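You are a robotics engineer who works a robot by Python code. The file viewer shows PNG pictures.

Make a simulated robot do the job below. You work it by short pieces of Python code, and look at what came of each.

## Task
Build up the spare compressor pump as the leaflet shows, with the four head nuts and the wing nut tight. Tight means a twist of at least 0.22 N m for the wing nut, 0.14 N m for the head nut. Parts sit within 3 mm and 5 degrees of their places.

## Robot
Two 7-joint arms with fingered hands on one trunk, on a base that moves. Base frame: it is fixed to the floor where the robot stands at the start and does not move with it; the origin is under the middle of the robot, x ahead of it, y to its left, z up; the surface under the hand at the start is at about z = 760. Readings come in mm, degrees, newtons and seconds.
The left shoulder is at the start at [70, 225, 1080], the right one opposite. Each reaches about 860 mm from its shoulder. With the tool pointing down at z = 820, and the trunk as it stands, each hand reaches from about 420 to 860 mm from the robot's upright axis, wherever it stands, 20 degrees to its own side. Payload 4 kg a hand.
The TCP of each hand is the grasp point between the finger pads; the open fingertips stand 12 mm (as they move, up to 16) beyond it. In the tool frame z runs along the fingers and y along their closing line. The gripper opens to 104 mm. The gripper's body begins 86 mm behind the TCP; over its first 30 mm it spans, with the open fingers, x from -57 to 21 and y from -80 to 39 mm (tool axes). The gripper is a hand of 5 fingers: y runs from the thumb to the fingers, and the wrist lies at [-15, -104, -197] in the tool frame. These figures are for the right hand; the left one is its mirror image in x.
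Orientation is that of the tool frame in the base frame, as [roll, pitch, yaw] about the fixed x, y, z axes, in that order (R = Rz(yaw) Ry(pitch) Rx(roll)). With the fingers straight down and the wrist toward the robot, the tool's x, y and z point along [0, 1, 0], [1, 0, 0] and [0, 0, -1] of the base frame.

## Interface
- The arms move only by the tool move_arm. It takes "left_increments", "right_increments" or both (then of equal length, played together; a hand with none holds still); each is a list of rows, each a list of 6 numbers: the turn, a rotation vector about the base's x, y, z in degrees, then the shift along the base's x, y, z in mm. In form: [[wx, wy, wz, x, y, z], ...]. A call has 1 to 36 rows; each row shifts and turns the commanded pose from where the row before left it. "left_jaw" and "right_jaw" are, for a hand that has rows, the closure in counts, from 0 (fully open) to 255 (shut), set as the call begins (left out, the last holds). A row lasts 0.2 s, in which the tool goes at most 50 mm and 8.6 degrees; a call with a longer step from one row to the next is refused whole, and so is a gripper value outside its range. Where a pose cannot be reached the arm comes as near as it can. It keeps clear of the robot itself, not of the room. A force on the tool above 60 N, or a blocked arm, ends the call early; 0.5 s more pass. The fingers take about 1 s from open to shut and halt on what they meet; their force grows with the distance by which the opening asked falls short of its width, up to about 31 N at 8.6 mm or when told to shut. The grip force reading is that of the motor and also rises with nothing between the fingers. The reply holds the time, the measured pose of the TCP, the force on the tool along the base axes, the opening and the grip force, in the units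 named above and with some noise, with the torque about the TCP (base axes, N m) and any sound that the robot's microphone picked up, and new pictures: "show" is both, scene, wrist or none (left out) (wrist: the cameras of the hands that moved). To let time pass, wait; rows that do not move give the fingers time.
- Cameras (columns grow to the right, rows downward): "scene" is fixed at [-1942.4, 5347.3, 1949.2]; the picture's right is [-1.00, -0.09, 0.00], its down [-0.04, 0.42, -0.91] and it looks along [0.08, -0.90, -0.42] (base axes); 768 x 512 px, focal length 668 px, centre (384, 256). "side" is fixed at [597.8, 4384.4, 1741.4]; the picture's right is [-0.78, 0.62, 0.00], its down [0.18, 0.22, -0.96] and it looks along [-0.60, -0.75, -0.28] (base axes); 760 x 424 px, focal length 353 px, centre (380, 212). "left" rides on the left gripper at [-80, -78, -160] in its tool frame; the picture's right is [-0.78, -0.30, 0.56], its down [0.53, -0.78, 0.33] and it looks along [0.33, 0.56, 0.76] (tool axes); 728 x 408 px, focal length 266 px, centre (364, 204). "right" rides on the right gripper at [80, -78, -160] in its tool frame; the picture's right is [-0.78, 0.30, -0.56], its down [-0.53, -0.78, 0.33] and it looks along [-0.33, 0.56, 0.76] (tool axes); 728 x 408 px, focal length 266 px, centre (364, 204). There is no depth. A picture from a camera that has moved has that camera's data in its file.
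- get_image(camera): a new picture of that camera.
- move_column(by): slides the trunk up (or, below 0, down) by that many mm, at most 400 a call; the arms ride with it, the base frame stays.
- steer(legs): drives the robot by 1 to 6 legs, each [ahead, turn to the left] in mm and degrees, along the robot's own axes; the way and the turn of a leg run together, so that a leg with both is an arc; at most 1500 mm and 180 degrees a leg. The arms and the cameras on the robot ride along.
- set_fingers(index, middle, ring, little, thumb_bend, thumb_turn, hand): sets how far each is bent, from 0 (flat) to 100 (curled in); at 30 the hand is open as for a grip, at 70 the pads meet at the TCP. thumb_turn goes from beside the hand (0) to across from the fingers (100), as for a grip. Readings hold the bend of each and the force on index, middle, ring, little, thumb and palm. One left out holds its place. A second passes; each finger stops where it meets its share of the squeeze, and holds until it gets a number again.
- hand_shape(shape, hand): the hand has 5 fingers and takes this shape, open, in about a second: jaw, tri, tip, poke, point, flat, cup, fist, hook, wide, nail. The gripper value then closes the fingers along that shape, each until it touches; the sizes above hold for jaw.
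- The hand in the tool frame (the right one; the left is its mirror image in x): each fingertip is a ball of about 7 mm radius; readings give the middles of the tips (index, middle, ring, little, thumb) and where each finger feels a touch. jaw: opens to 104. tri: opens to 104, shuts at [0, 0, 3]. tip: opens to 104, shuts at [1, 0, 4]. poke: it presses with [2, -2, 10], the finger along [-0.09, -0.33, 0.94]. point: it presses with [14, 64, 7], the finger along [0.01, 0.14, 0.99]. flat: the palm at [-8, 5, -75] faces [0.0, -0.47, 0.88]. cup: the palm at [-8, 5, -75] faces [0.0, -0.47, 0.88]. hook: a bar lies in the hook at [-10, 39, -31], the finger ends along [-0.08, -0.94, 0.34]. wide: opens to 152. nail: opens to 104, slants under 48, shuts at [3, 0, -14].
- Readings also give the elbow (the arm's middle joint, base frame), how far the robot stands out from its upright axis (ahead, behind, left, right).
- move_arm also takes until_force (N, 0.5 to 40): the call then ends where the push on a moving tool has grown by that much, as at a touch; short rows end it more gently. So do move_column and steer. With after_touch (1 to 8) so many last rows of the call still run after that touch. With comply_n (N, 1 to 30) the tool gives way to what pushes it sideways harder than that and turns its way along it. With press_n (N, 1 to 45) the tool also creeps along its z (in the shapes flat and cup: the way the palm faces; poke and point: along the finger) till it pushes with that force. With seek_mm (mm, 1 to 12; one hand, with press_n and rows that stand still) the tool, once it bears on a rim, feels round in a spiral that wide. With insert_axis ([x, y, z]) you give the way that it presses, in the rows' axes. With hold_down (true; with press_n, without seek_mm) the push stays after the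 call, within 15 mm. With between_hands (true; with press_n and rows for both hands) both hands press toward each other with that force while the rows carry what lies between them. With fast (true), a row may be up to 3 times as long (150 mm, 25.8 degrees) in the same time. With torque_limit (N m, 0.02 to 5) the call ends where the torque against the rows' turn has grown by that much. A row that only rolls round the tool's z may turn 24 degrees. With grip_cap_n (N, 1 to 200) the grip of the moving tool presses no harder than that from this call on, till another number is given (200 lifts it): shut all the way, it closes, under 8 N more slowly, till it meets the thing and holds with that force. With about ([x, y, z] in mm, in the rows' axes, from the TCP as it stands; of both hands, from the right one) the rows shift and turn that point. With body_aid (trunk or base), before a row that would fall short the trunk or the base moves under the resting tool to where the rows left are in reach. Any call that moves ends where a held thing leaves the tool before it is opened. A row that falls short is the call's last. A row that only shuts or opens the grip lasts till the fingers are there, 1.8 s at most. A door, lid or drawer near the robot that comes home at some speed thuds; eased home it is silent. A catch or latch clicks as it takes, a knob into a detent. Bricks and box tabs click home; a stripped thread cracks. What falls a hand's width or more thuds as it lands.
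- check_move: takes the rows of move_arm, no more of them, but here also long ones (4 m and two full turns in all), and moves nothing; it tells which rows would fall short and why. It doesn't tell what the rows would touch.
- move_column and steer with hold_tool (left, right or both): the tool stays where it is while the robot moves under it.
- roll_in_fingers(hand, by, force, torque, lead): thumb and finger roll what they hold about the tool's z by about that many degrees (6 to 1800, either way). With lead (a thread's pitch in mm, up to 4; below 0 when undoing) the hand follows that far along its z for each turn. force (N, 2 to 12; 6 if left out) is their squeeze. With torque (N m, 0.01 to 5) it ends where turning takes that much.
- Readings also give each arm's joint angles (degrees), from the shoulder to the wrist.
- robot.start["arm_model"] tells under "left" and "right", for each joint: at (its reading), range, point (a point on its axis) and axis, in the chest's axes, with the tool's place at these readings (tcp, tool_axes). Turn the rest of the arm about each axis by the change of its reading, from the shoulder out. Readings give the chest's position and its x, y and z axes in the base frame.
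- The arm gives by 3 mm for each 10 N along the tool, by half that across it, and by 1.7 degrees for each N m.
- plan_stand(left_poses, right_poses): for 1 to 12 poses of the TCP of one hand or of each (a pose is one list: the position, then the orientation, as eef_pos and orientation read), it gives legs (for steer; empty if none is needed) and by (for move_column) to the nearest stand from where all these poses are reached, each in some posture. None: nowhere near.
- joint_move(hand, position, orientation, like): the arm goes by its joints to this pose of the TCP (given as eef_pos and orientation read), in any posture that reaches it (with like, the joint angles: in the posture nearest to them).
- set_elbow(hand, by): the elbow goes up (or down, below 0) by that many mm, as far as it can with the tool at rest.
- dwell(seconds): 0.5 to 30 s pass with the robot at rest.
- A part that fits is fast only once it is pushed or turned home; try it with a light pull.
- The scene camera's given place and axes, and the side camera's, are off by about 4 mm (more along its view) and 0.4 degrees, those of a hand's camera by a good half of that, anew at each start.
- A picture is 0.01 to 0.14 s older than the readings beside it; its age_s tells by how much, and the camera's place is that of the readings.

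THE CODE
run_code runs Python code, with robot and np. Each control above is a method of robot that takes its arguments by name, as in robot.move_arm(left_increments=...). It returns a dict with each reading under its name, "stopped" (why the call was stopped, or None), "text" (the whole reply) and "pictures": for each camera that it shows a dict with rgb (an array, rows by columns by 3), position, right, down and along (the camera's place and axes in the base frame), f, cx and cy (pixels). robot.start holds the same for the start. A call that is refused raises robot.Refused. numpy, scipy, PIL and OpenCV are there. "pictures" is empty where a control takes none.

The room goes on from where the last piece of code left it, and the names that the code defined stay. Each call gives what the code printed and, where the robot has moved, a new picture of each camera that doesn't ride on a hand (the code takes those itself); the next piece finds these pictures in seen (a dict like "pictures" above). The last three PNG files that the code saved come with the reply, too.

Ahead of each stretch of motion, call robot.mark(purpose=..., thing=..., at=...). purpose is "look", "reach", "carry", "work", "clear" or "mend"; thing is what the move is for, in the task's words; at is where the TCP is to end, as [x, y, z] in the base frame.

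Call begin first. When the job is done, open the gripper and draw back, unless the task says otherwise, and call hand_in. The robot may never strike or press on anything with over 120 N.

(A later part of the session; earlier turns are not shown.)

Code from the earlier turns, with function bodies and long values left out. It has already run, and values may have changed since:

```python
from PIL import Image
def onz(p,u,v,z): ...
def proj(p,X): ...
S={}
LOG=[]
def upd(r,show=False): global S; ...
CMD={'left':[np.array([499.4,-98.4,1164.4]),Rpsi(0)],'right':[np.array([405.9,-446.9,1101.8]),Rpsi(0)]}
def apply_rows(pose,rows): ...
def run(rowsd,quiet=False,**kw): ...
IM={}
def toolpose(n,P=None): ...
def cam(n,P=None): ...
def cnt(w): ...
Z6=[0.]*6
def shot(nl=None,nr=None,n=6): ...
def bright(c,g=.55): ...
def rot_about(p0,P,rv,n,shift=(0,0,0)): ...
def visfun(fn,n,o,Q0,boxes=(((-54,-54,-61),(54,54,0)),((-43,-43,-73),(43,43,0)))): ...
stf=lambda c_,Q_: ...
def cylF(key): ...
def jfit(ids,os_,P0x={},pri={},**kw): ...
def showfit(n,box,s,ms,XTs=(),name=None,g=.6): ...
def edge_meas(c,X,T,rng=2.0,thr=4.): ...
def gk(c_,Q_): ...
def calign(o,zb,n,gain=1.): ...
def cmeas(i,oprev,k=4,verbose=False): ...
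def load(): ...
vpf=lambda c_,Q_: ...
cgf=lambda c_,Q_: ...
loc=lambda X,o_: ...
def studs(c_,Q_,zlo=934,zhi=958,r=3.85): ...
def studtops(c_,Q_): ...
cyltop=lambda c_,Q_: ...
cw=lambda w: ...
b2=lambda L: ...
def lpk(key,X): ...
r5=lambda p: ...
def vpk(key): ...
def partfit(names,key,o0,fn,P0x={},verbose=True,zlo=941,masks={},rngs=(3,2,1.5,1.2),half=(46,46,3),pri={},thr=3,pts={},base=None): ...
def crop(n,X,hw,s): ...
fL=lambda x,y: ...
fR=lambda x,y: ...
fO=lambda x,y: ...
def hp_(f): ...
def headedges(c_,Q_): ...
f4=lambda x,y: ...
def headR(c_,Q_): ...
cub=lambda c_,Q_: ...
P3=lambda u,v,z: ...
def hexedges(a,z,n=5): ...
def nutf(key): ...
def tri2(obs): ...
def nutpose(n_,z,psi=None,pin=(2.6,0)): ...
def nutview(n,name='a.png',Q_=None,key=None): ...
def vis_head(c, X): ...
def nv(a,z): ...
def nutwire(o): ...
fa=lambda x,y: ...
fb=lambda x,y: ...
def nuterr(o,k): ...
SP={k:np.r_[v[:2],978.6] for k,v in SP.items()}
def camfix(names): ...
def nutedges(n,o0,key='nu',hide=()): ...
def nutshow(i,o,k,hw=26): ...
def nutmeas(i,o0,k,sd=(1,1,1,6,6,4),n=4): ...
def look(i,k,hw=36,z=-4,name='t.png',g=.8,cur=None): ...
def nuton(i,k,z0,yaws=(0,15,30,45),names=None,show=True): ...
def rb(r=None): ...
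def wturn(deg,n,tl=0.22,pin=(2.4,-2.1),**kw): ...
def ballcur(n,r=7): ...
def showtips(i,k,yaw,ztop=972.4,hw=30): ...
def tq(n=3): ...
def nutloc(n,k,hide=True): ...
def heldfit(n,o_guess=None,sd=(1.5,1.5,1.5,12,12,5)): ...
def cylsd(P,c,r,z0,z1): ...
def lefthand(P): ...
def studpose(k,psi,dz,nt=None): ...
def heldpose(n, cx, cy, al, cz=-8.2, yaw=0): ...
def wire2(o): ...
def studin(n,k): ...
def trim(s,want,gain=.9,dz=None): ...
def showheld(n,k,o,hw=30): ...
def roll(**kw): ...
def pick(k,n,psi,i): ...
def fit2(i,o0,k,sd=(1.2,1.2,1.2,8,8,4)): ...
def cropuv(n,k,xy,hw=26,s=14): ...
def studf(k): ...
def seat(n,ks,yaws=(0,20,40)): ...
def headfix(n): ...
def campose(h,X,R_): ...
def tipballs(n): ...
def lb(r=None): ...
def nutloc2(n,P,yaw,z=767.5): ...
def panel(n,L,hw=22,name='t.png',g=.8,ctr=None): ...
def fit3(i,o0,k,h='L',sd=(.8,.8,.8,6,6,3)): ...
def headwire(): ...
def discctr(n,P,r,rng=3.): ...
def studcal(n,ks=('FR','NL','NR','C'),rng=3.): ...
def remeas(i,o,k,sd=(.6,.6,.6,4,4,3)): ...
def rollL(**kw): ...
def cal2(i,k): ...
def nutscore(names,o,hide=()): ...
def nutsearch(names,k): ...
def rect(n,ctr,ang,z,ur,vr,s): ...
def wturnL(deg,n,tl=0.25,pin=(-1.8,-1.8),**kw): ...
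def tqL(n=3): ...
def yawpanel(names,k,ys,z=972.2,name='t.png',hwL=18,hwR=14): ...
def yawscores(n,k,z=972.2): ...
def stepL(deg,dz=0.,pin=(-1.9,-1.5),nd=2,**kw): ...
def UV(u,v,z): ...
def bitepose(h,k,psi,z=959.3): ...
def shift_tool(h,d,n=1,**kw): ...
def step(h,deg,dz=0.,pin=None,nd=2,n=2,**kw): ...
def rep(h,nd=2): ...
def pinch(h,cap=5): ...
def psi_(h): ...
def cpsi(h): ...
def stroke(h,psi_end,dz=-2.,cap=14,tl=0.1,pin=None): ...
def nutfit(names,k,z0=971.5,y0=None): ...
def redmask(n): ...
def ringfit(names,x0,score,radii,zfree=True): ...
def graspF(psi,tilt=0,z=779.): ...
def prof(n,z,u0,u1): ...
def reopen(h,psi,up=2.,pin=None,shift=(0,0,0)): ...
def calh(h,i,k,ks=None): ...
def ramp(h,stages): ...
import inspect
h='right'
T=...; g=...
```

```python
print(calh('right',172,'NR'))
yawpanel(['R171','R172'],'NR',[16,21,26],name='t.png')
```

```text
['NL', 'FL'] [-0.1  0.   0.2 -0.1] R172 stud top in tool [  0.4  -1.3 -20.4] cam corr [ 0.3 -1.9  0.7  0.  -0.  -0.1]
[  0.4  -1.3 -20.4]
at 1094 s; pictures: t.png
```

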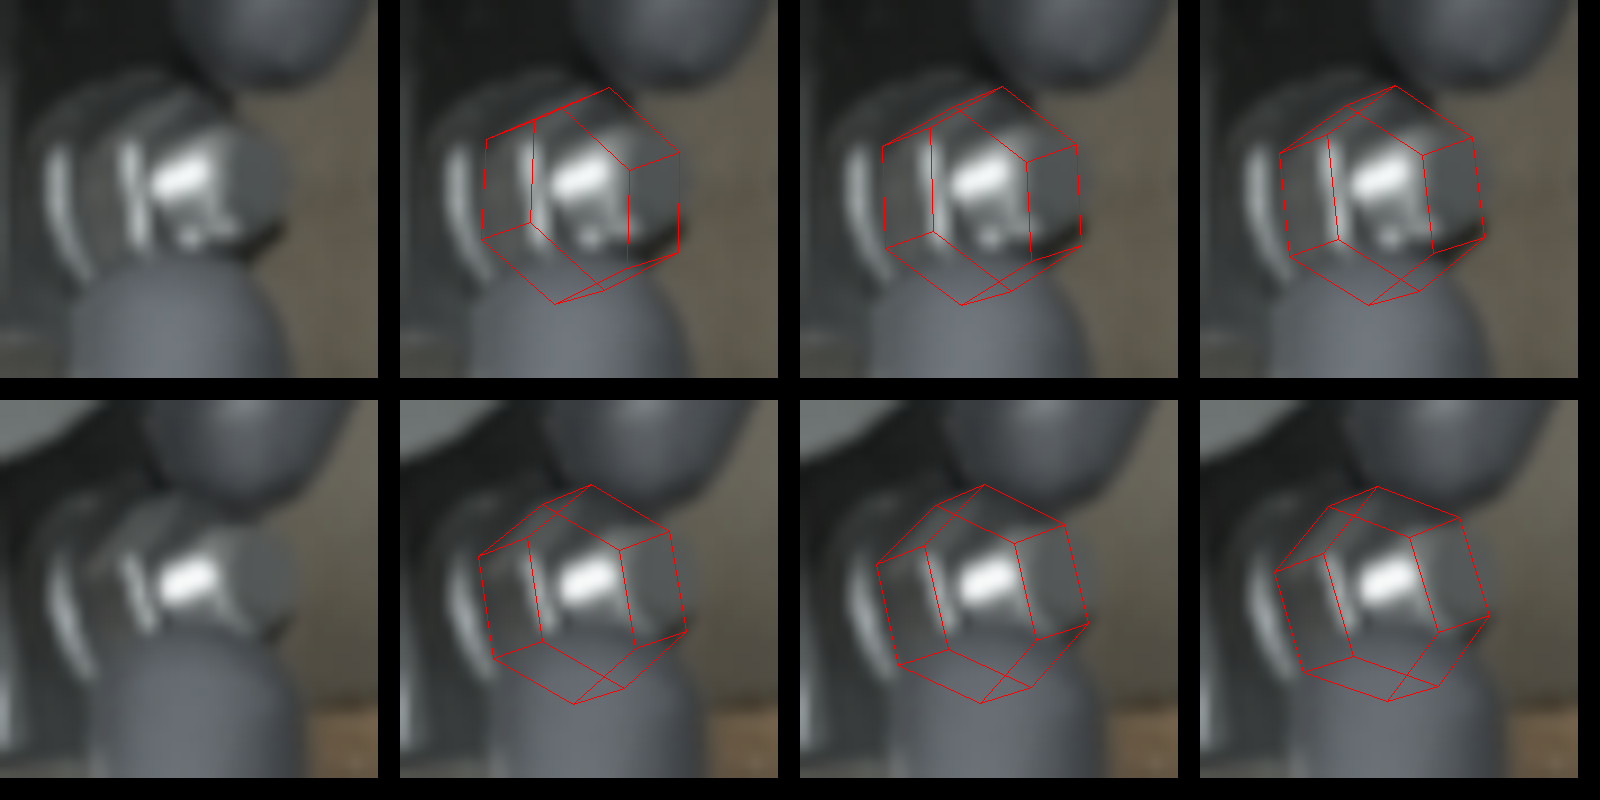

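```python
from scipy.ndimage import map_coordinates
def edgeyaw(n,k='NR',a0=118.,z=971.6,L=2.6):
    c=cam(n);G=c['rgb'].astype(float).mean(2);best=None;out=[]
    for a in np.arange(a0-90-16,a0-90+16.1,0.5):
        nn=np.array([np.cos(np.radians(a)),np.sin(np.radians(a)),0]);t=np.array([-nn[1],nn[0],0])
        sc=[]
        for d in np.arange(4.8,7.6,0.1):
            P=np.r_[SP[k][:2],z]+nn*d+np.linspace(-L,L,15)[:,None]*t;q=proj(c,P)
            sc.append(map_coordinates(G,[q[:,1]-.5,q[:,0]-.5],order=3).mean())
        out.append((max(sc),a,4.8+.1*np.argmax(sc)))
    return max(out)
for i in range(160,173):
    n='R%d'%i
    p,R_=toolpose(n);c=cam(n);d=c['position']-SP['NR']
    print(n,np.round(p,1),'psi %.0f'%np.degrees(np.arctan2(R_[1,1],R_[0,1])),'cam az %.0f'%np.degrees(np.arctan2(d[1],d[0])),[np.round(edgeyaw(n,a0=a),1) for a in (178.,)])
```

```text
R160 [ 504.  -437.9  958.9] psi -31 cam az 103 [array([150.3,  96. ,   5.6])]
R161 [ 505.7 -437.6  961.3] psi -31 cam az 102 [array([143. ,  97.5,   5.4])]
R162 [ 505.  -436.9  962.1] psi -28 cam az 106 [array([140. ,  94. ,   5.7])]
R163 [ 504.7 -438.1  959.4] psi -28 cam az 106 [array([151.4,  98.5,   5.5])]
R164 [ 505.  -437.6  959.1] psi -33 cam az 101 [array([177.7,  89. ,   5.8])]
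R165 [ 504.4 -437.1  959.8] psi -35 cam az 99 [array([169.2,  90. ,   5.8])]
R166 [ 504.2 -437.8  961.8] psi -36 cam az 98 [array([160.7,  88.5,   5.8])]
R167 [ 504.1 -438.   956.7] psi -36 cam az 98 [array([166. ,  91. ,   5.8])]
R168 [ 503.8 -437.8  961.1] psi -36 cam az 98 [array([160.8,  91. ,   5.4])]
R169 [ 504.7 -438.2  960.2] psi -31 cam az 102 [array([171.1,  89.5,   5.9])]
R170 [ 504.1 -437.9  959.6] psi -32 cam az 102 [array([171.4,  89.5,   5.7])]
R171 [ 505.4 -437.1  958.5] psi -32 cam az 102 [array([169.1,  89.5,   6. ])]
R172 [ 506.  -436.   958.3] psi -45 cam az 89 [array([146. ,  80.5,   5.7])]
at 1094 s; pictures: none, as the robot has not moved
```

```python
for h in ['left']:
  last=None
  for l in LOG:
    if l['time']<600 or h+'_finger forces' not in l: continue
    t=l.get(h+'_touch');ff=l[h+'_finger forces']
    if not t or min(ff[0],ff[4])<18 or l[h+'_torque'][2]<0.1: continue
    if not(t[0] and t[4]) or isinstance(t[0],str) or isinstance(t[4],str): continue
    g=np.linalg.norm((np.array(t[0])-np.array(t[4]))[:2])
    z=l[h+'_eef_pos'][2]
    if last is None or l['time']-last>3.5: print('--')
    last=l['time']
    print(l['time'],np.round(l[h+'_eef_pos'][:2]).astype(int).tolist(),z,'%.0f'%(l[h+'_orientation'][2]-90),'Fz',l[h+'_contact_force'][2],'T',l[h+'_torque'][2],'w',l[h+'_grip_width'],ff[0],ff[4],'g%.1f'%g,'I',t[0][0],'%.1f'%(z-t[0][2]),'T',t[4][0],'%.1f'%(z-t[4][2]))
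```

```text
--
751.1 [587, -385] 960.7 -48 Fz 14.3 T 0.1 w 5.9 31.1 22.3 g10.6 I -3.2 970.6 T -0.2 968.7
752.3 [588, -385] 960.7 -55 Fz 15.6 T 0.11 w 5.9 29.7 22.6 g11.7 I -3.2 969.7 T -0.1 968.8
754.5 [588, -386] 961.0 -62 Fz 12.5 T 0.12 w 5.4 26.1 22.8 g11.6 I -3.5 971.0 T -0.3 968.9
755.0 [588, -386] 961.0 -62 Fz 13.9 T 0.13 w 5.4 26.1 22.8 g11.0 I -3.7 970.6 T -1.0 969.1
755.5 [588, -386] 961.0 -62 Fz 13.7 T 0.12 w 5.4 26.1 22.7 g11.5 I -3.7 971.3 T -0.4 968.8
756.8 [588, -386] 960.6 -69 Fz 17.9 T 0.13 w 5.1 37.3 29.4 g11.8 I -4.5 970.4 T -1.0 968.9
757.8 [588, -386] 960.6 -69 Fz 17.8 T 0.11 w 5.0 37.4 29.4 g11.3 I -4.4 970.5 T -1.0 969.0
758.8 [588, -386] 960.6 -69 Fz 17.5 T 0.11 w 5.0 37.3 29.4 g12.1 I -3.9 971.1 T -1.4 968.1
--
787.0 [588, -385] 960.0 -70 Fz 6.4 T 0.16 w 7.9 18.2 18.4 g15.6 I -5.7 967.8 T -0.7 968.4
788.9 [588, -385] 959.9 -70 Fz 6.9 T 0.12 w 7.9 21.4 23.6 g14.8 I -5.1 968.4 T -1.3 969.1
789.4 [588, -385] 959.9 -70 Fz 7.0 T 0.16 w 7.9 21.9 24.1 g14.5 I -4.4 967.5 T -1.2 969.4
789.9 [588, -385] 959.9 -70 Fz 6.3 T 0.13 w 7.9 22.0 24.2 g14.9 I -5.4 967.9 T -1.3 968.5
790.4 [588, -385] 959.9 -70 Fz 6.2 T 0.14 w 7.9 21.9 24.0 g14.8 I -4.9 967.9 T -1.0 968.8
791.0 [588, -385] 959.9 -70 Fz 5.9 T 0.1 w 7.9 21.9 24.1 g14.6 I -4.8 967.5 T -0.9 969.2
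791.4 [588, -385] 959.9 -70 Fz 8.3 T 0.12 w 7.9 27.1 28.6 g14.3 I -5.1 968.0 T -0.7 968.6
791.9 [588, -385] 959.9 -70 Fz 8.2 T 0.16 w 7.9 27.3 28.7 g15.5 I -5.4 968.1 T 0.2 968.7
792.4 [588, -385] 959.9 -70 Fz 8.9 T 0.14 w 7.9 27.1 28.7 g15.4 I -5.9 968.2 T 0.3 968.8
792.9 [588, -385] 959.9 -70 Fz 8.0 T 0.12 w 7.9 27.3 28.6 g14.9 I -4.2 968.2 T -0.1 968.6
793.5 [588, -385] 959.9 -70 Fz 7.6 T 0.15 w 7.9 27.2 28.6 g15.2 I -5.0 967.6 T -0.9 968.7
794.1 [588, -385] 959.9 -72 Fz 9.3 T 0.17 w 7.9 27.9 29.2 g14.7 I -5.7 967.3 T -0.6 968.8
794.6 [588, -385] 959.9 -72 Fz 8.2 T 0.17 w 7.9 27.7 29.4 g14.6 I -6.1 968.6 T -1.6 969.2
795.1 [588, -385] 959.9 -72 Fz 7.9 T 0.19 w 7.9 27.7 29.5 g14.2 I -5.5 967.4 T -1.1 968.4
795.6 [588, -385] 959.9 -72 Fz 8.2 T 0.19 w 7.9 27.6 29.4 g14.9 I -5.5 968.5 T -0.6 968.2
796.1 [588, -385] 959.9 -72 Fz 8.0 T 0.17 w 7.9 27.7 29.5 g14.9 I -6.7 967.5 T -1.6 969.8
797.0 [588, -386] 959.9 -74 Fz 8.1 T 0.14 w 7.8 27.6 29.0 g14.1 I -4.9 967.6 T -0.6 968.6
797.5 [588, -386] 959.9 -74 Fz 8.5 T 0.15 w 7.8 27.3 28.9 g13.9 I -5.1 967.5 T -1.2 968.7
798.0 [588, -385] 959.9 -74 Fz 7.1 T 0.18 w 7.8 28.3 27.8 g14.2 I -4.9 967.2 T -0.7 968.7
798.5 [588, -385] 959.9 -74 Fz 8.8 T 0.18 w 7.8 28.4 27.7 g14.2 I -4.7 968.3 T -0.6 968.9
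799.0 [588, -385] 959.9 -74 Fz 7.9 T 0.16 w 7.8 28.3 27.8 g14.9 I -4.9 968.3 T -0.6 968.8
--
871.6 [522, -364] 960.0 5 Fz 6.3 T 0.1 w 6.1 25.9 25.0 g12.2 I -1.5 966.4 T -2.2 968.4
872.7 [522, -364] 960.0 2 Fz 5.8 T 0.14 w 5.9 27.8 27.9 g13.0 I -3.3 966.3 T -2.4 968.0
873.2 [522, -364] 960.0 2 Fz 6.1 T 0.14 w 5.8 27.6 28.1 g12.5 I -2.5 967.2 T -2.0 967.4
873.7 [522, -364] 960.0 2 Fz 6.8 T 0.13 w 5.8 27.5 28.2 g12.8 I -3.5 966.9 T -1.3 967.8
874.3 [522, -364] 958.5 -2 Fz 6.6 T 0.2 w 5.8 28.1 28.3 g12.9 I -4.1 965.1 T -2.2 967.1
874.8 [521, -364] 958.5 -2 Fz 6.5 T 0.18 w 5.8 28.3 27.8 g14.1 I -3.2 965.9 T -1.5 966.8
875.3 [522, -364] 958.5 -2 Fz 6.4 T 0.17 w 5.7 29.3 29.1 g13.6 I -3.8 964.8 T -2.1 967.9
876.0 [522, -364] 958.5 -5 Fz 6.4 T 0.16 w 5.7 29.3 29.6 g13.2 I -3.5 965.4 T -1.7 967.7
876.5 [522, -364] 958.5 -5 Fz 6.4 T 0.14 w 5.6 29.4 29.3 g13.2 I -3.7 965.6 T -2.3 967.4
877.0 [522, -364] 958.5 -5 Fz 5.1 T 0.15 w 5.6 29.4 29.3 g13.5 I -3.9 965.6 T -2.1 967.8
877.5 [522, -364] 958.5 -5 Fz 6.5 T 0.14 w 5.6 29.3 29.5 g13.1 I -3.4 965.6 T -1.3 967.6
878.3 [524, -365] 960.4 -7 Fz 6.0 T 0.15 w 5.5 28.3 30.3 g13.5 I -4.6 967.7 T -2.1 969.6
878.9 [524, -365] 960.4 -7 Fz 5.1 T 0.14 w 5.5 28.4 30.2 g13.7 I -4.4 967.0 T -2.0 969.1
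879.4 [524, -365] 960.4 -7 Fz 6.2 T 0.19 w 5.5 28.4 30.3 g13.6 I -4.3 967.8 T -1.7 970.0
879.9 [524, -365] 960.4 -7 Fz 5.2 T 0.12 w 5.5 28.3 30.4 g13.6 I -4.9 967.6 T -2.0 968.6
880.4 [524, -365] 960.3 -9 Fz 6.2 T 0.18 w 5.5 28.6 30.4 g12.8 I -4.6 967.0 T -1.7 969.0
880.9 [524, -365] 960.3 -9 Fz 6.6 T 0.13 w 5.5 28.3 30.5 g13.9 I -5.0 967.3 T -1.7 968.7
881.4 [524, -365] 960.3 -9 Fz 6.3 T 0.12 w 5.5 28.3 30.5 g13.8 I -5.0 966.3 T -1.6 970.1
881.9 [524, -365] 960.3 -9 Fz 7.2 T 0.13 w 5.5 28.4 30.6 g13.1 I -5.1 967.3 T -1.9 969.5
--
893.0 [521, -366] 959.3 -8 Fz 3.6 T 0.13 w 6.8 26.1 27.4 g13.1 I -1.8 968.1 T -2.1 966.8
893.5 [521, -366] 959.3 -8 Fz 3.8 T 0.13 w 6.8 25.9 27.4 g13.7 I -1.8 966.8 T -1.6 968.1
894.0 [521, -366] 959.3 -8 Fz 3.2 T 0.12 w 6.8 26.0 27.5 g13.8 I -1.6 967.1 T -2.3 967.1
894.5 [521, -366] 959.3 -8 Fz 3.9 T 0.11 w 6.8 26.0 27.4 g13.0 I -1.7 967.6 T -2.1 967.5
895.3 [522, -366] 959.3 -11 Fz 4.0 T 0.2 w 6.8 26.1 27.9 g14.0 I -4.9 967.4 T -1.8 967.7
895.8 [522, -366] 959.2 -11 Fz 4.6 T 0.19 w 6.9 26.6 28.8 g13.5 I -5.1 967.9 T -1.5 967.9
896.3 [522, -366] 959.2 -11 Fz 4.4 T 0.17 w 6.9 26.6 28.9 g12.7 I -4.8 967.3 T -2.0 967.7
896.8 [522, -366] 959.2 -11 Fz 2.9 T 0.19 w 6.9 26.6 28.8 g14.5 I -5.9 967.1 T -2.6 968.0
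at 1094 s; pictures: none, as the robot has not moved
```

```python
h='right'
robot.mark(purpose='clear',thing='head nut',at=[503,-440,990])
p,R_=CMD[h];P=p+R_@[1.5,-0.8,0]
rows=rot_about(p,P,[0,0,4],2,shift=(0,0,6.5))
r=upd(robot.move_arm(right_increments=rows,right_jaw=cnt(5.0)));CMD[h]=apply_rows(CMD[h],rows);rep(h,0)
rows=[[0,0,0,0,0,5.5],[0,0,0,0,0,3],[0,0,0,0,0,8],[0,0,0,-1,-2,12],[0,0,0,-1,-2,10]]
r=upd(robot.move_arm(right_increments=rows,right_jaw=cnt(17)));CMD[h]=apply_rows(CMD[h],rows);rep(h,0)
print(CMD[h][0],S['right_eef_pos'])
shot(nr='R173',n=8)
Image.fromarray(bright(cam('R173'),.8)['rgb']).resize((1456,816),Image.BICUBIC).save('a.png')
Image.fromarray(bright(cam('R131'),.8)['rgb']).resize((1456,816),Image.BICUBIC).save('b.png')
Image.fromarray(bright(cam('L129'),.8)['rgb']).resize((1456,816),Image.BICUBIC).save('c.png')
```

```text
psi -41 z 960.5 Tz [0.02] 0.020 Ftool [ -1.5  -1.6 -13.8] w 8.2 ff 15.6 16.8 I [ 2.6  3.4 -9.9] T [ 1.9 -4.4 -9.9] gap 7.8 tips x 5.1 2.9 
psi -41 z 990.5 Tz [-0.02] -0.020 Ftool [ 0.1 -0.6  0.2] w 16.9 ff 0.1 0.0 I [0. 0. 0.] T [0. 0. 0.] gap 0.0 tips x 2.5 2.2 
[ 503.  -439.9  990.6] [502.6, -439.2, 990.5]
at 1097 s; pictures: scene, side, a.png, b.png, c.png
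```

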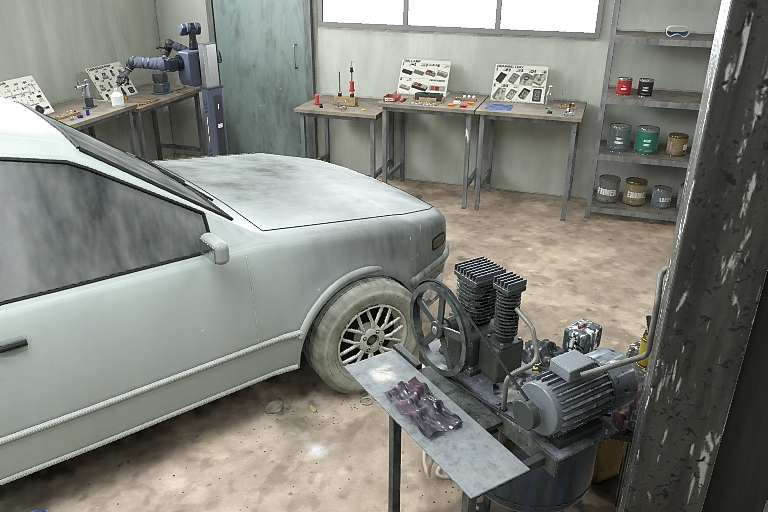

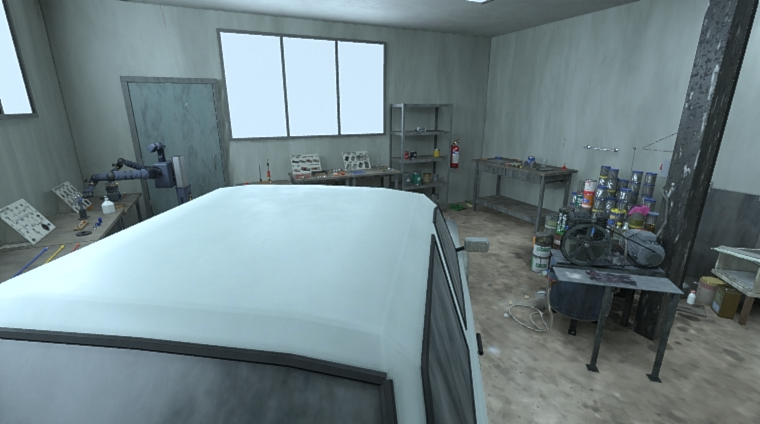

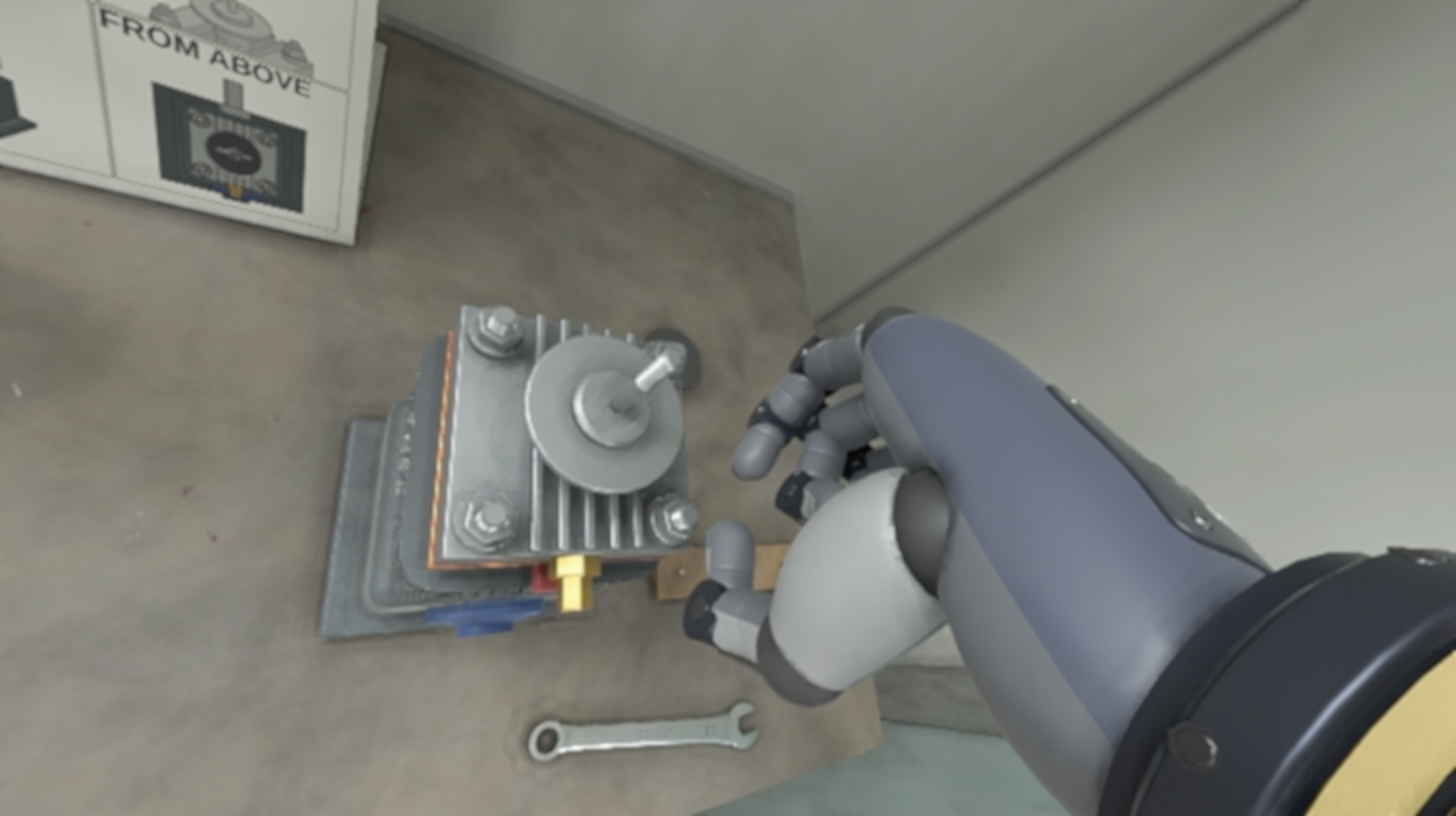

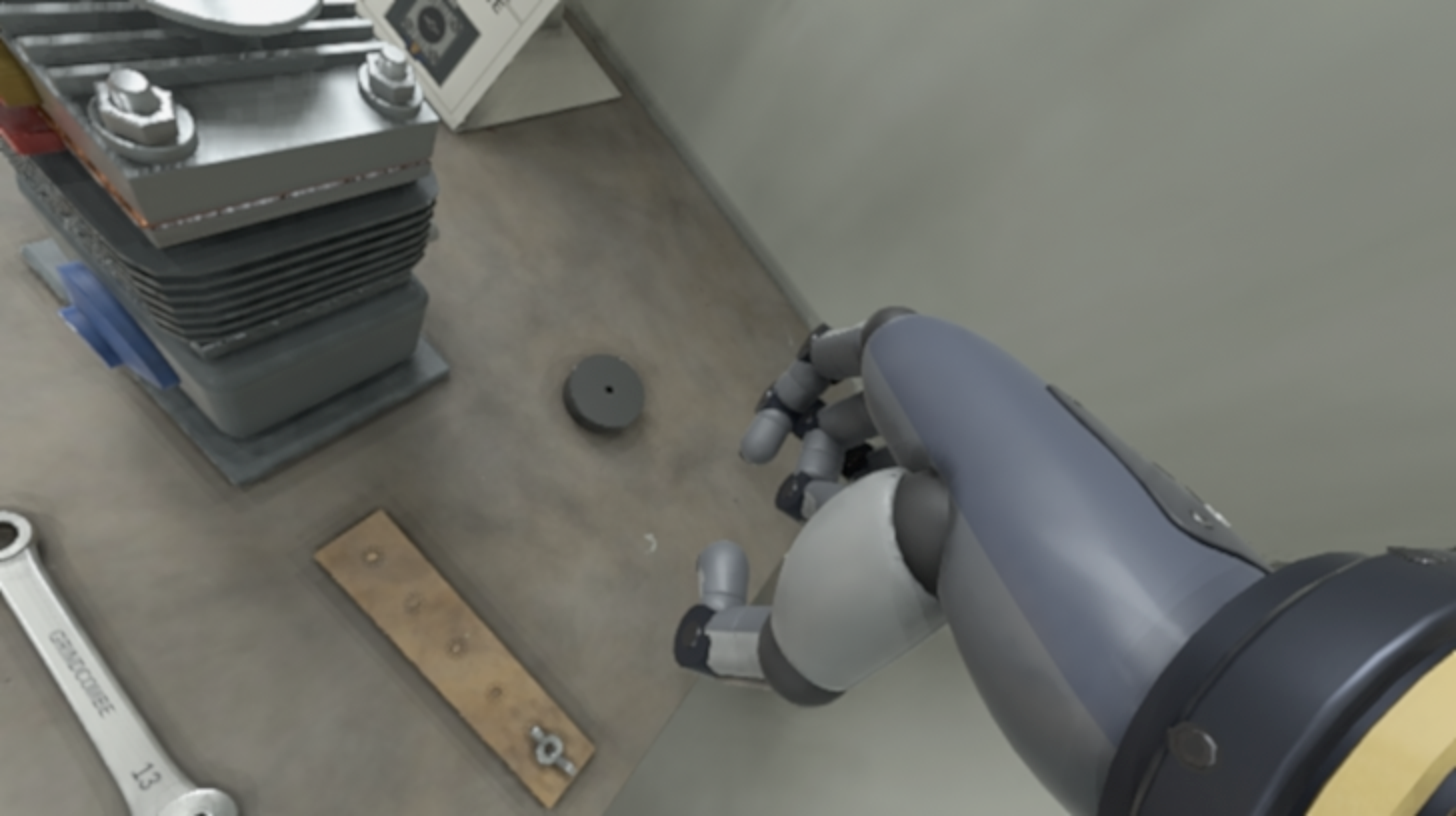

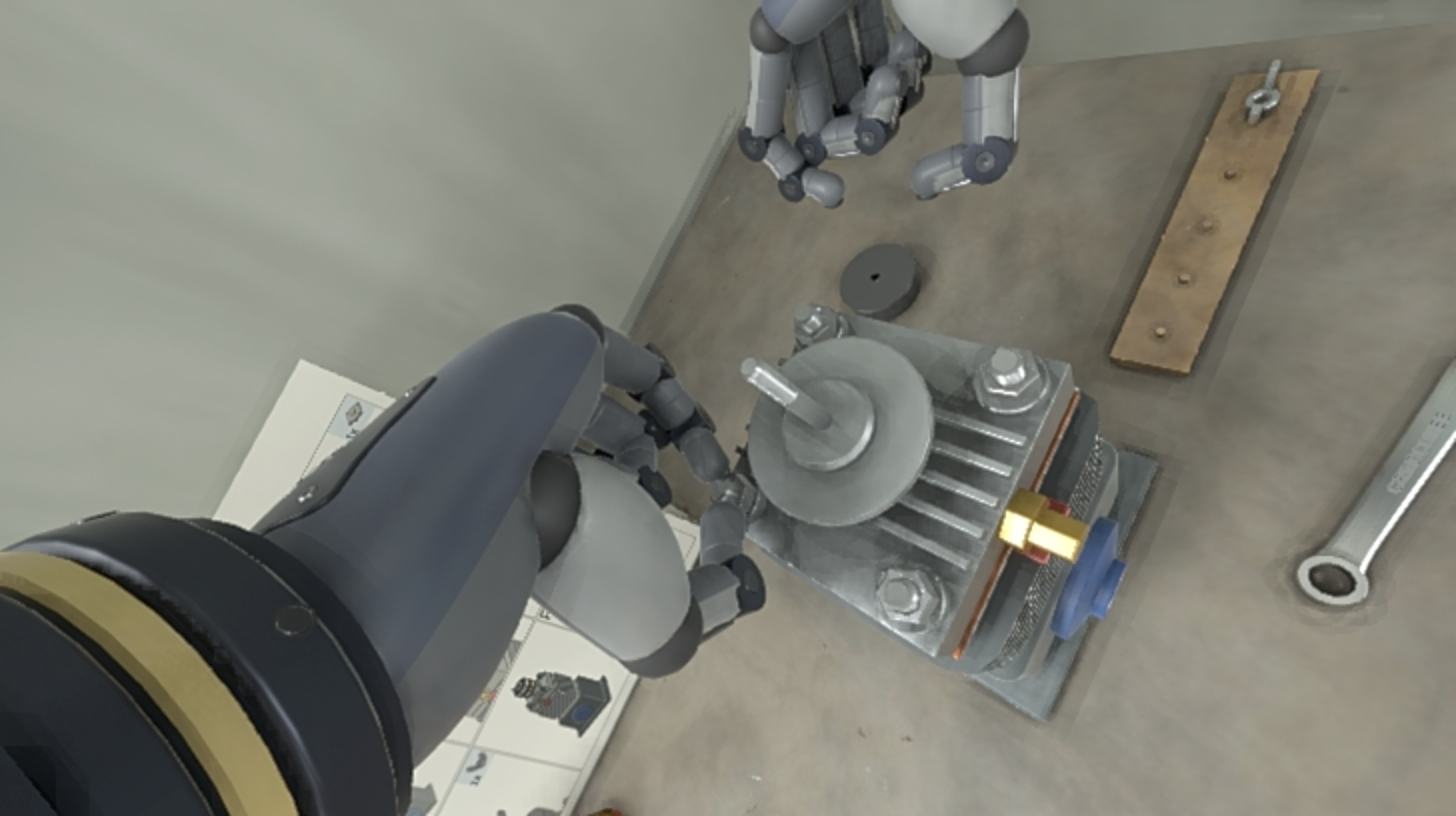

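```python
print(calh('right',173,'NR',ks=['NL','FL','NR']));print(edgeyaw('R173',a0=172.))
yawpanel(['R171','R173'],'NR',[16,21,26],name='t.png')
shot(nl='L173',n=8)
Image.fromarray(bright(cam('L173'),.9)['rgb']).resize((1456,816),Image.BICUBIC).save('a.png')
import os,glob
print(sorted(glob.glob('*.png'),key=os.path.getmtime))
print(list(IM))
```

```text
['NL', 'FL', 'NR'] [ 0.1  0.6  0.1 -0.2 -0.3 -0.2] R173 stud top in tool [ 5.5 -2.6 11. ] cam corr [-0.5 -1.4 -0.2  0.  -0.   0. ]
[ 5.5 -2.6 11. ]
(np.float64(161.43144541171287), np.float64(87.5), np.float64(5.7))
['r2.png', 'l2.png', 's.png', 'l.png', 'r.png', 'L26.png', 'R26.png', 'L27.png', 'R27.png', 'L28.png', 'R28.png', 'R29.png', 'L30.png', 'R30.png', 'L31.png', 'R31.png', 'R34.png', 'L35.png', 'R35.png', 'L36.png', 'R36.png', 'L37.png', 'R37.png', 'L40.png', 'R40.png', 'L29.png', 'L34.png', 'L43.png', 'R43.png', 'L44.png', 'L45.png', 'R45.png', 'L46.png', 'R46.png', 'L47.png', 'R47.png', 'L48.png', 'R48.png', 'L49.png', 'R49.png', 'L50.png', 'L51.png', 'L52.png', 'R52.png', 'L53.png', 'R53.png', 'L54.png', 'R54.png', 'L25.png', 'R25.png', 'L57.png', 'L58.png', 'L59.png', 'R59.png', 'R60.png', 'R61.png', 'R63.png', 'L66.png', 'R66.png', 'b.png', 'c.png', 't.png', 'a.png']
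['L0', 'R0', 'L2', 'R2', 'R3', 'L4', 'L6', 'R6', 'L18', 'L19', 'R19', 'L20', 'R20', 'L21', 'R21', 'L22', 'R22', 'L23', 'R23', 'L24', 'R24', 'L25', 'R25', 'L26', 'R26', 'L27', 'R27', 'L28', 'R28', 'L29', 'R29', 'L30', 'R30', 'L31', 'R31', 'L32', 'R32', 'L33', 'R33', 'L34', 'R34', 'L35', 'R35', 'L36', 'R36', 'L37', 'R37', 'L38', 'R38', 'L39', 'R39', 'L40', 'R40', 'L41', 'R41', 'L42', 'L43', 'R43', 'L44', 'L45', 'R45', 'L46', 'R46', 'L47', 'R47', 'L48', 'R48', 'L49', 'R49', 'L50', 'L51', 'L52', 'R52', 'L53', 'R53', 'L54', 'R54', 'R55', 'L56', 'R56', 'L57', 'L58', 'L59', 'R59', 'L60', 'R60', 'L61', 'R61', 'R62', 'L63', 'R63', 'R64', 'R65', 'L66', 'R66', 'L67', 'R67', 'L68', 'R68', 'L69', 'R69', 'L70', 'R70', 'L71', 'R71', 'L72', 'R72', 'L73', 'R73', 'L74', 'R74', 'L75', 'R75', 'L76', 'R76', 'L77', 'R77', 'L78', 'R78', 'L79', 'R79', 'L80', 'R80', 'L81', 'R81', 'L82', 'R82', 'L83', 'R83', 'L84', 'R84', 'L85', 'R85', 'R86', 'R87', 'L88', 'R88', 'R89', 'L90', 'R90', 'L91', 'R91', 'L92', 'R92', 'L93', 'R93', 'L94', 'R94', 'L95', 'R95', 'L96', 'R97', 'R98', 'R99', 'L100', 'R100', 'L101', 'R101', 'L102', 'R102', 'L103', 'R103', 'L104', 'R104', 'L105', 'R105', 'R106', 'R107', 'L108', 'R108', 'L109', 'R109', 'L110', 'R110', 'L111', 'R111', 'L112', 'R112', 'L113', 'R113', 'L114', 'L115', 'L116', 'R116', 'L117', 'R117', 'L118', 'R118', 'L119', 'R119', 'L120', 'R120', 'L121', 'R121', 'L122', 'R122', 'L123', 'R123', 'L124', 'R124', 'L125', 'R125', 'L126', 'R126', 'L127', 'R127', 'L128', 'R128', 'L129', 'R129', 'L130', 'R130', 'L131', 'R131', 'L132', 'L133', 'L134', 'L135', 'L136', 'L137', 'L138', 'L139', 'L140', 'L141', 'R142', 'R143', 'R144', 'R145', 'R146', 'R147', 'R148', 'R149', 'R150', 'R151', 'R152', 'R153', 'R154', 'R155', 'R156', 'R157', 'R158', 'R159', 'R160', 'R161', 'R162', 'R163',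 'R164', 'R165', 'R166', 'R167', 'R168', 'R169', 'R170', 'R171', 'R172', 'R173', 'L173']
at 1097 s; pictures: t.png, a.png
```

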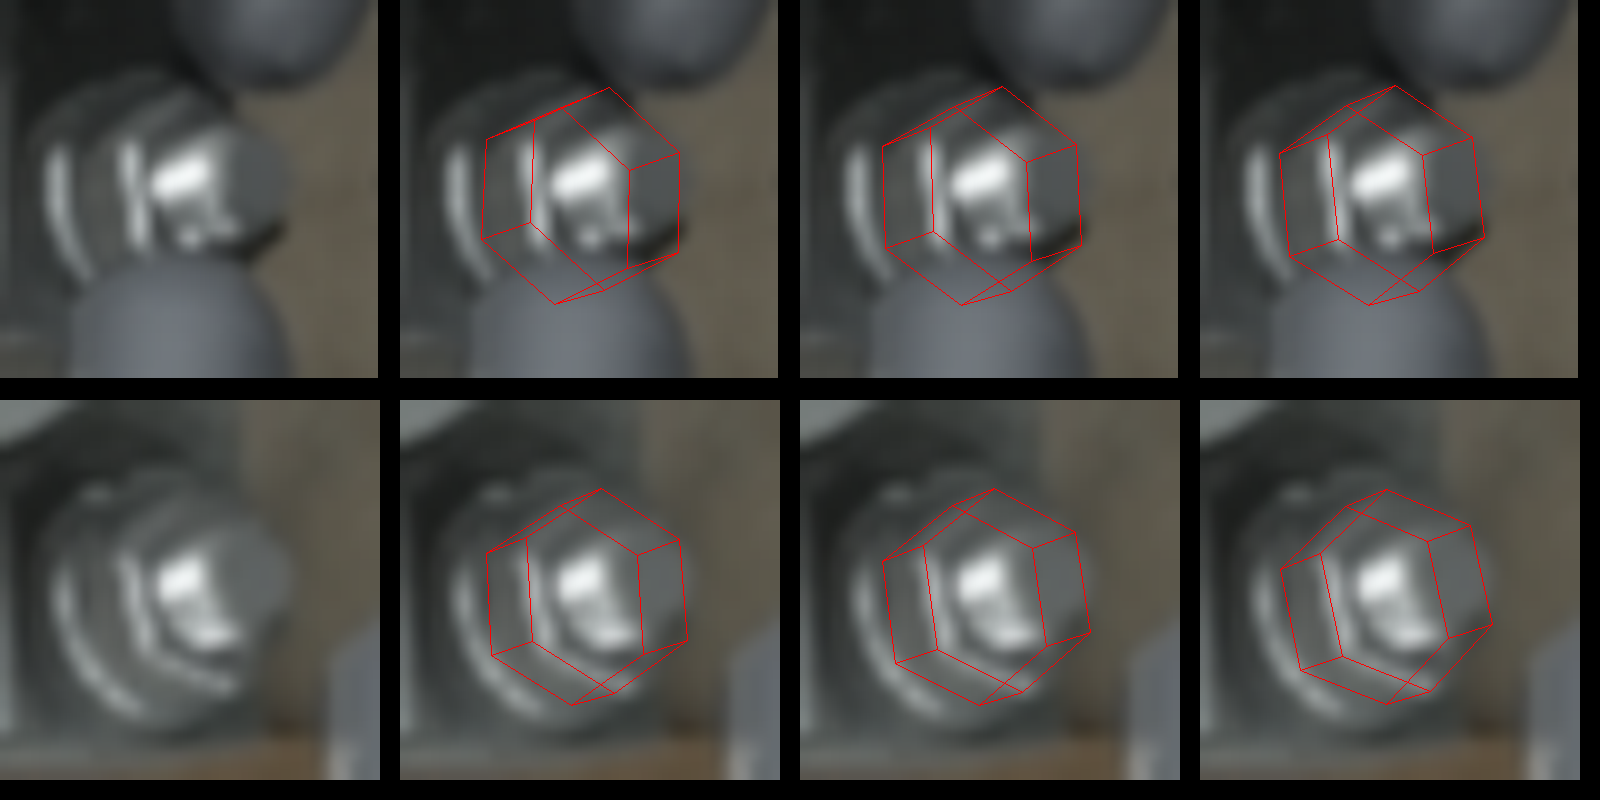

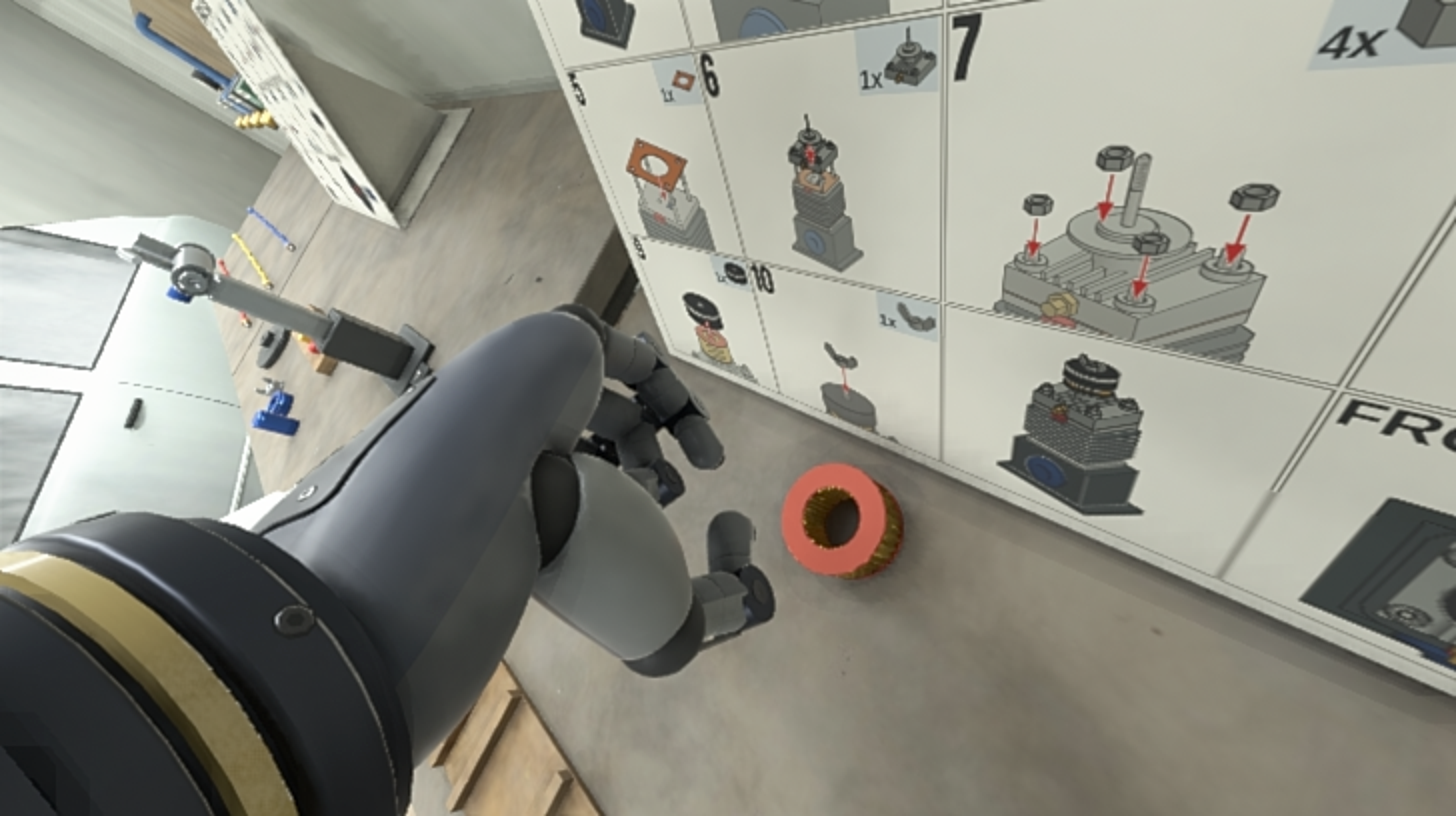

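```python
c=cam('L173');im=Image.fromarray(c['rgb'])
W_=Image.new('RGB',(1600,900))
W_.paste(im.crop((310,110,400,200)).resize((540,540),Image.BICUBIC),(0,0))
W_.paste(im.crop((390,135,480,225)).resize((540,540),Image.BICUBIC),(540,0))
W_.paste(im.crop((495,170,581,260)).resize((516,540),Image.BICUBIC),(1080,0))
im2=Image.fromarray(bright(cam('R131'),.6)['rgb']);W_.paste(im2.crop((272,167,332,227)).resize((360,360),Image.BICUBIC),(0,540))
im3=Image.fromarray(bright(cam('L129'),.6)['rgb']);W_.paste(im3.crop((410,110,470,170)).resize((360,360),Image.BICUBIC),(360,540))
W_.paste(im2.crop((255,353,295,393)).resize((360,360),Image.BICUBIC),(720,540))
W_.paste(im3.crop((611,27,651,67)).resize((360,360),Image.BICUBIC),(1080,540))
W_.save('a.png')
```

```text
at 1097 s; pictures: a.png
```

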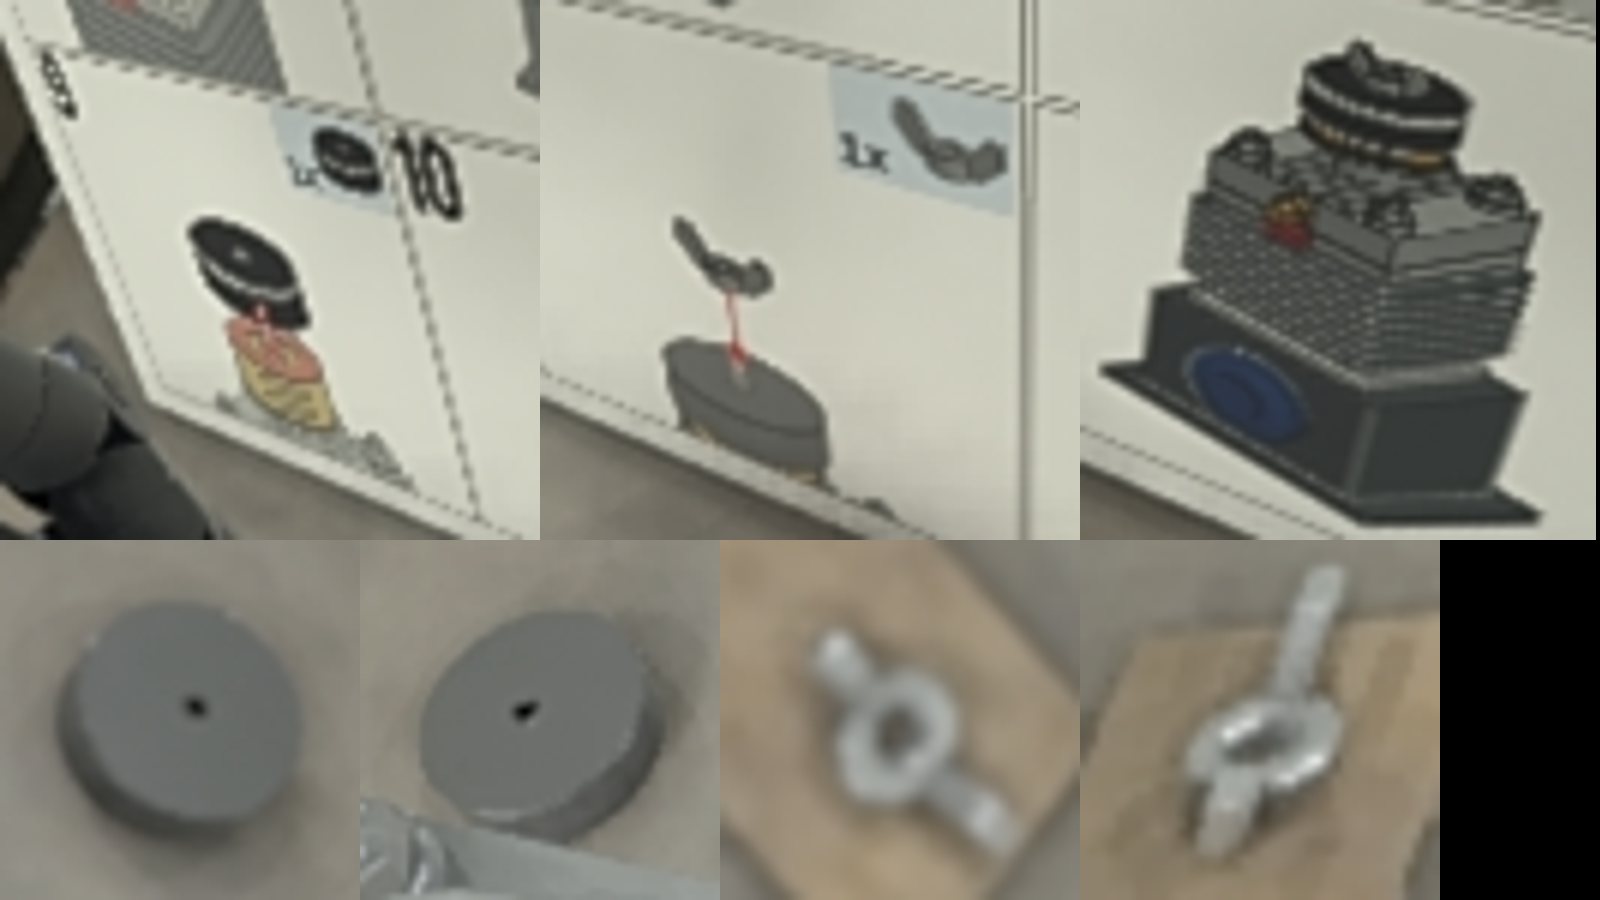

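```python
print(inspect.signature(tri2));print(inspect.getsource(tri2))
CV=np.array([645.3,-584.3,779.4])
def darkspot(n,P,hw=4):
    c=cam(n);u,v=proj(c,P);G=c['rgb'].astype(float).mean(2);ui,vi=int(u),int(v)
    A=G[vi-hw:vi+hw+1,ui-hw:ui+hw+1];j,i=np.unravel_index(A.argmin(),A.shape);ui+=i-hw;vi+=j-hw
    A=G[vi-3:vi+4,ui-3:ui+4];Wt=np.clip(np.median(A)-A-2,0,None);yy,xx=np.mgrid[-3:4,-3:4]
    return np.array([ui+.5+(Wt*xx).sum()/Wt.sum(),vi+.5+(Wt*yy).sum()/Wt.sum()]),Wt.max()
vis=[]
for n in IM:
    c=cam(n);d=CV-c['position']
    if d@c['along']<50: continue
    u,v=proj(c,CV)
    if 15<u<713 and 15<v<393 and int(n[1:])>=100:
        q,w=darkspot(n,CV);col=c['rgb'][int(v)-6,int(u)]
        if w>18 and col.max()<110: vis.append(n);print(n,np.round(c['position']),np.round(q-[u,v],1),round(w),col,np.round(onz(c,q,779.4),1) if True else '')
```

```text
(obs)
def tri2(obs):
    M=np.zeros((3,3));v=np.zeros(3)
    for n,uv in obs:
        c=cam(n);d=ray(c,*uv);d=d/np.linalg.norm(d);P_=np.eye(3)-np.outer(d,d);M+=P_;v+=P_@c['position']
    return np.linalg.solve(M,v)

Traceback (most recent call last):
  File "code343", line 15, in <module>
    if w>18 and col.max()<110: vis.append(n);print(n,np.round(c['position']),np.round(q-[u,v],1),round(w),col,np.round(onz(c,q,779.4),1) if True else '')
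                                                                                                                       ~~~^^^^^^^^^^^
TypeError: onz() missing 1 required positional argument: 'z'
at 1097 s; pictures: none, as the robot has not moved
```

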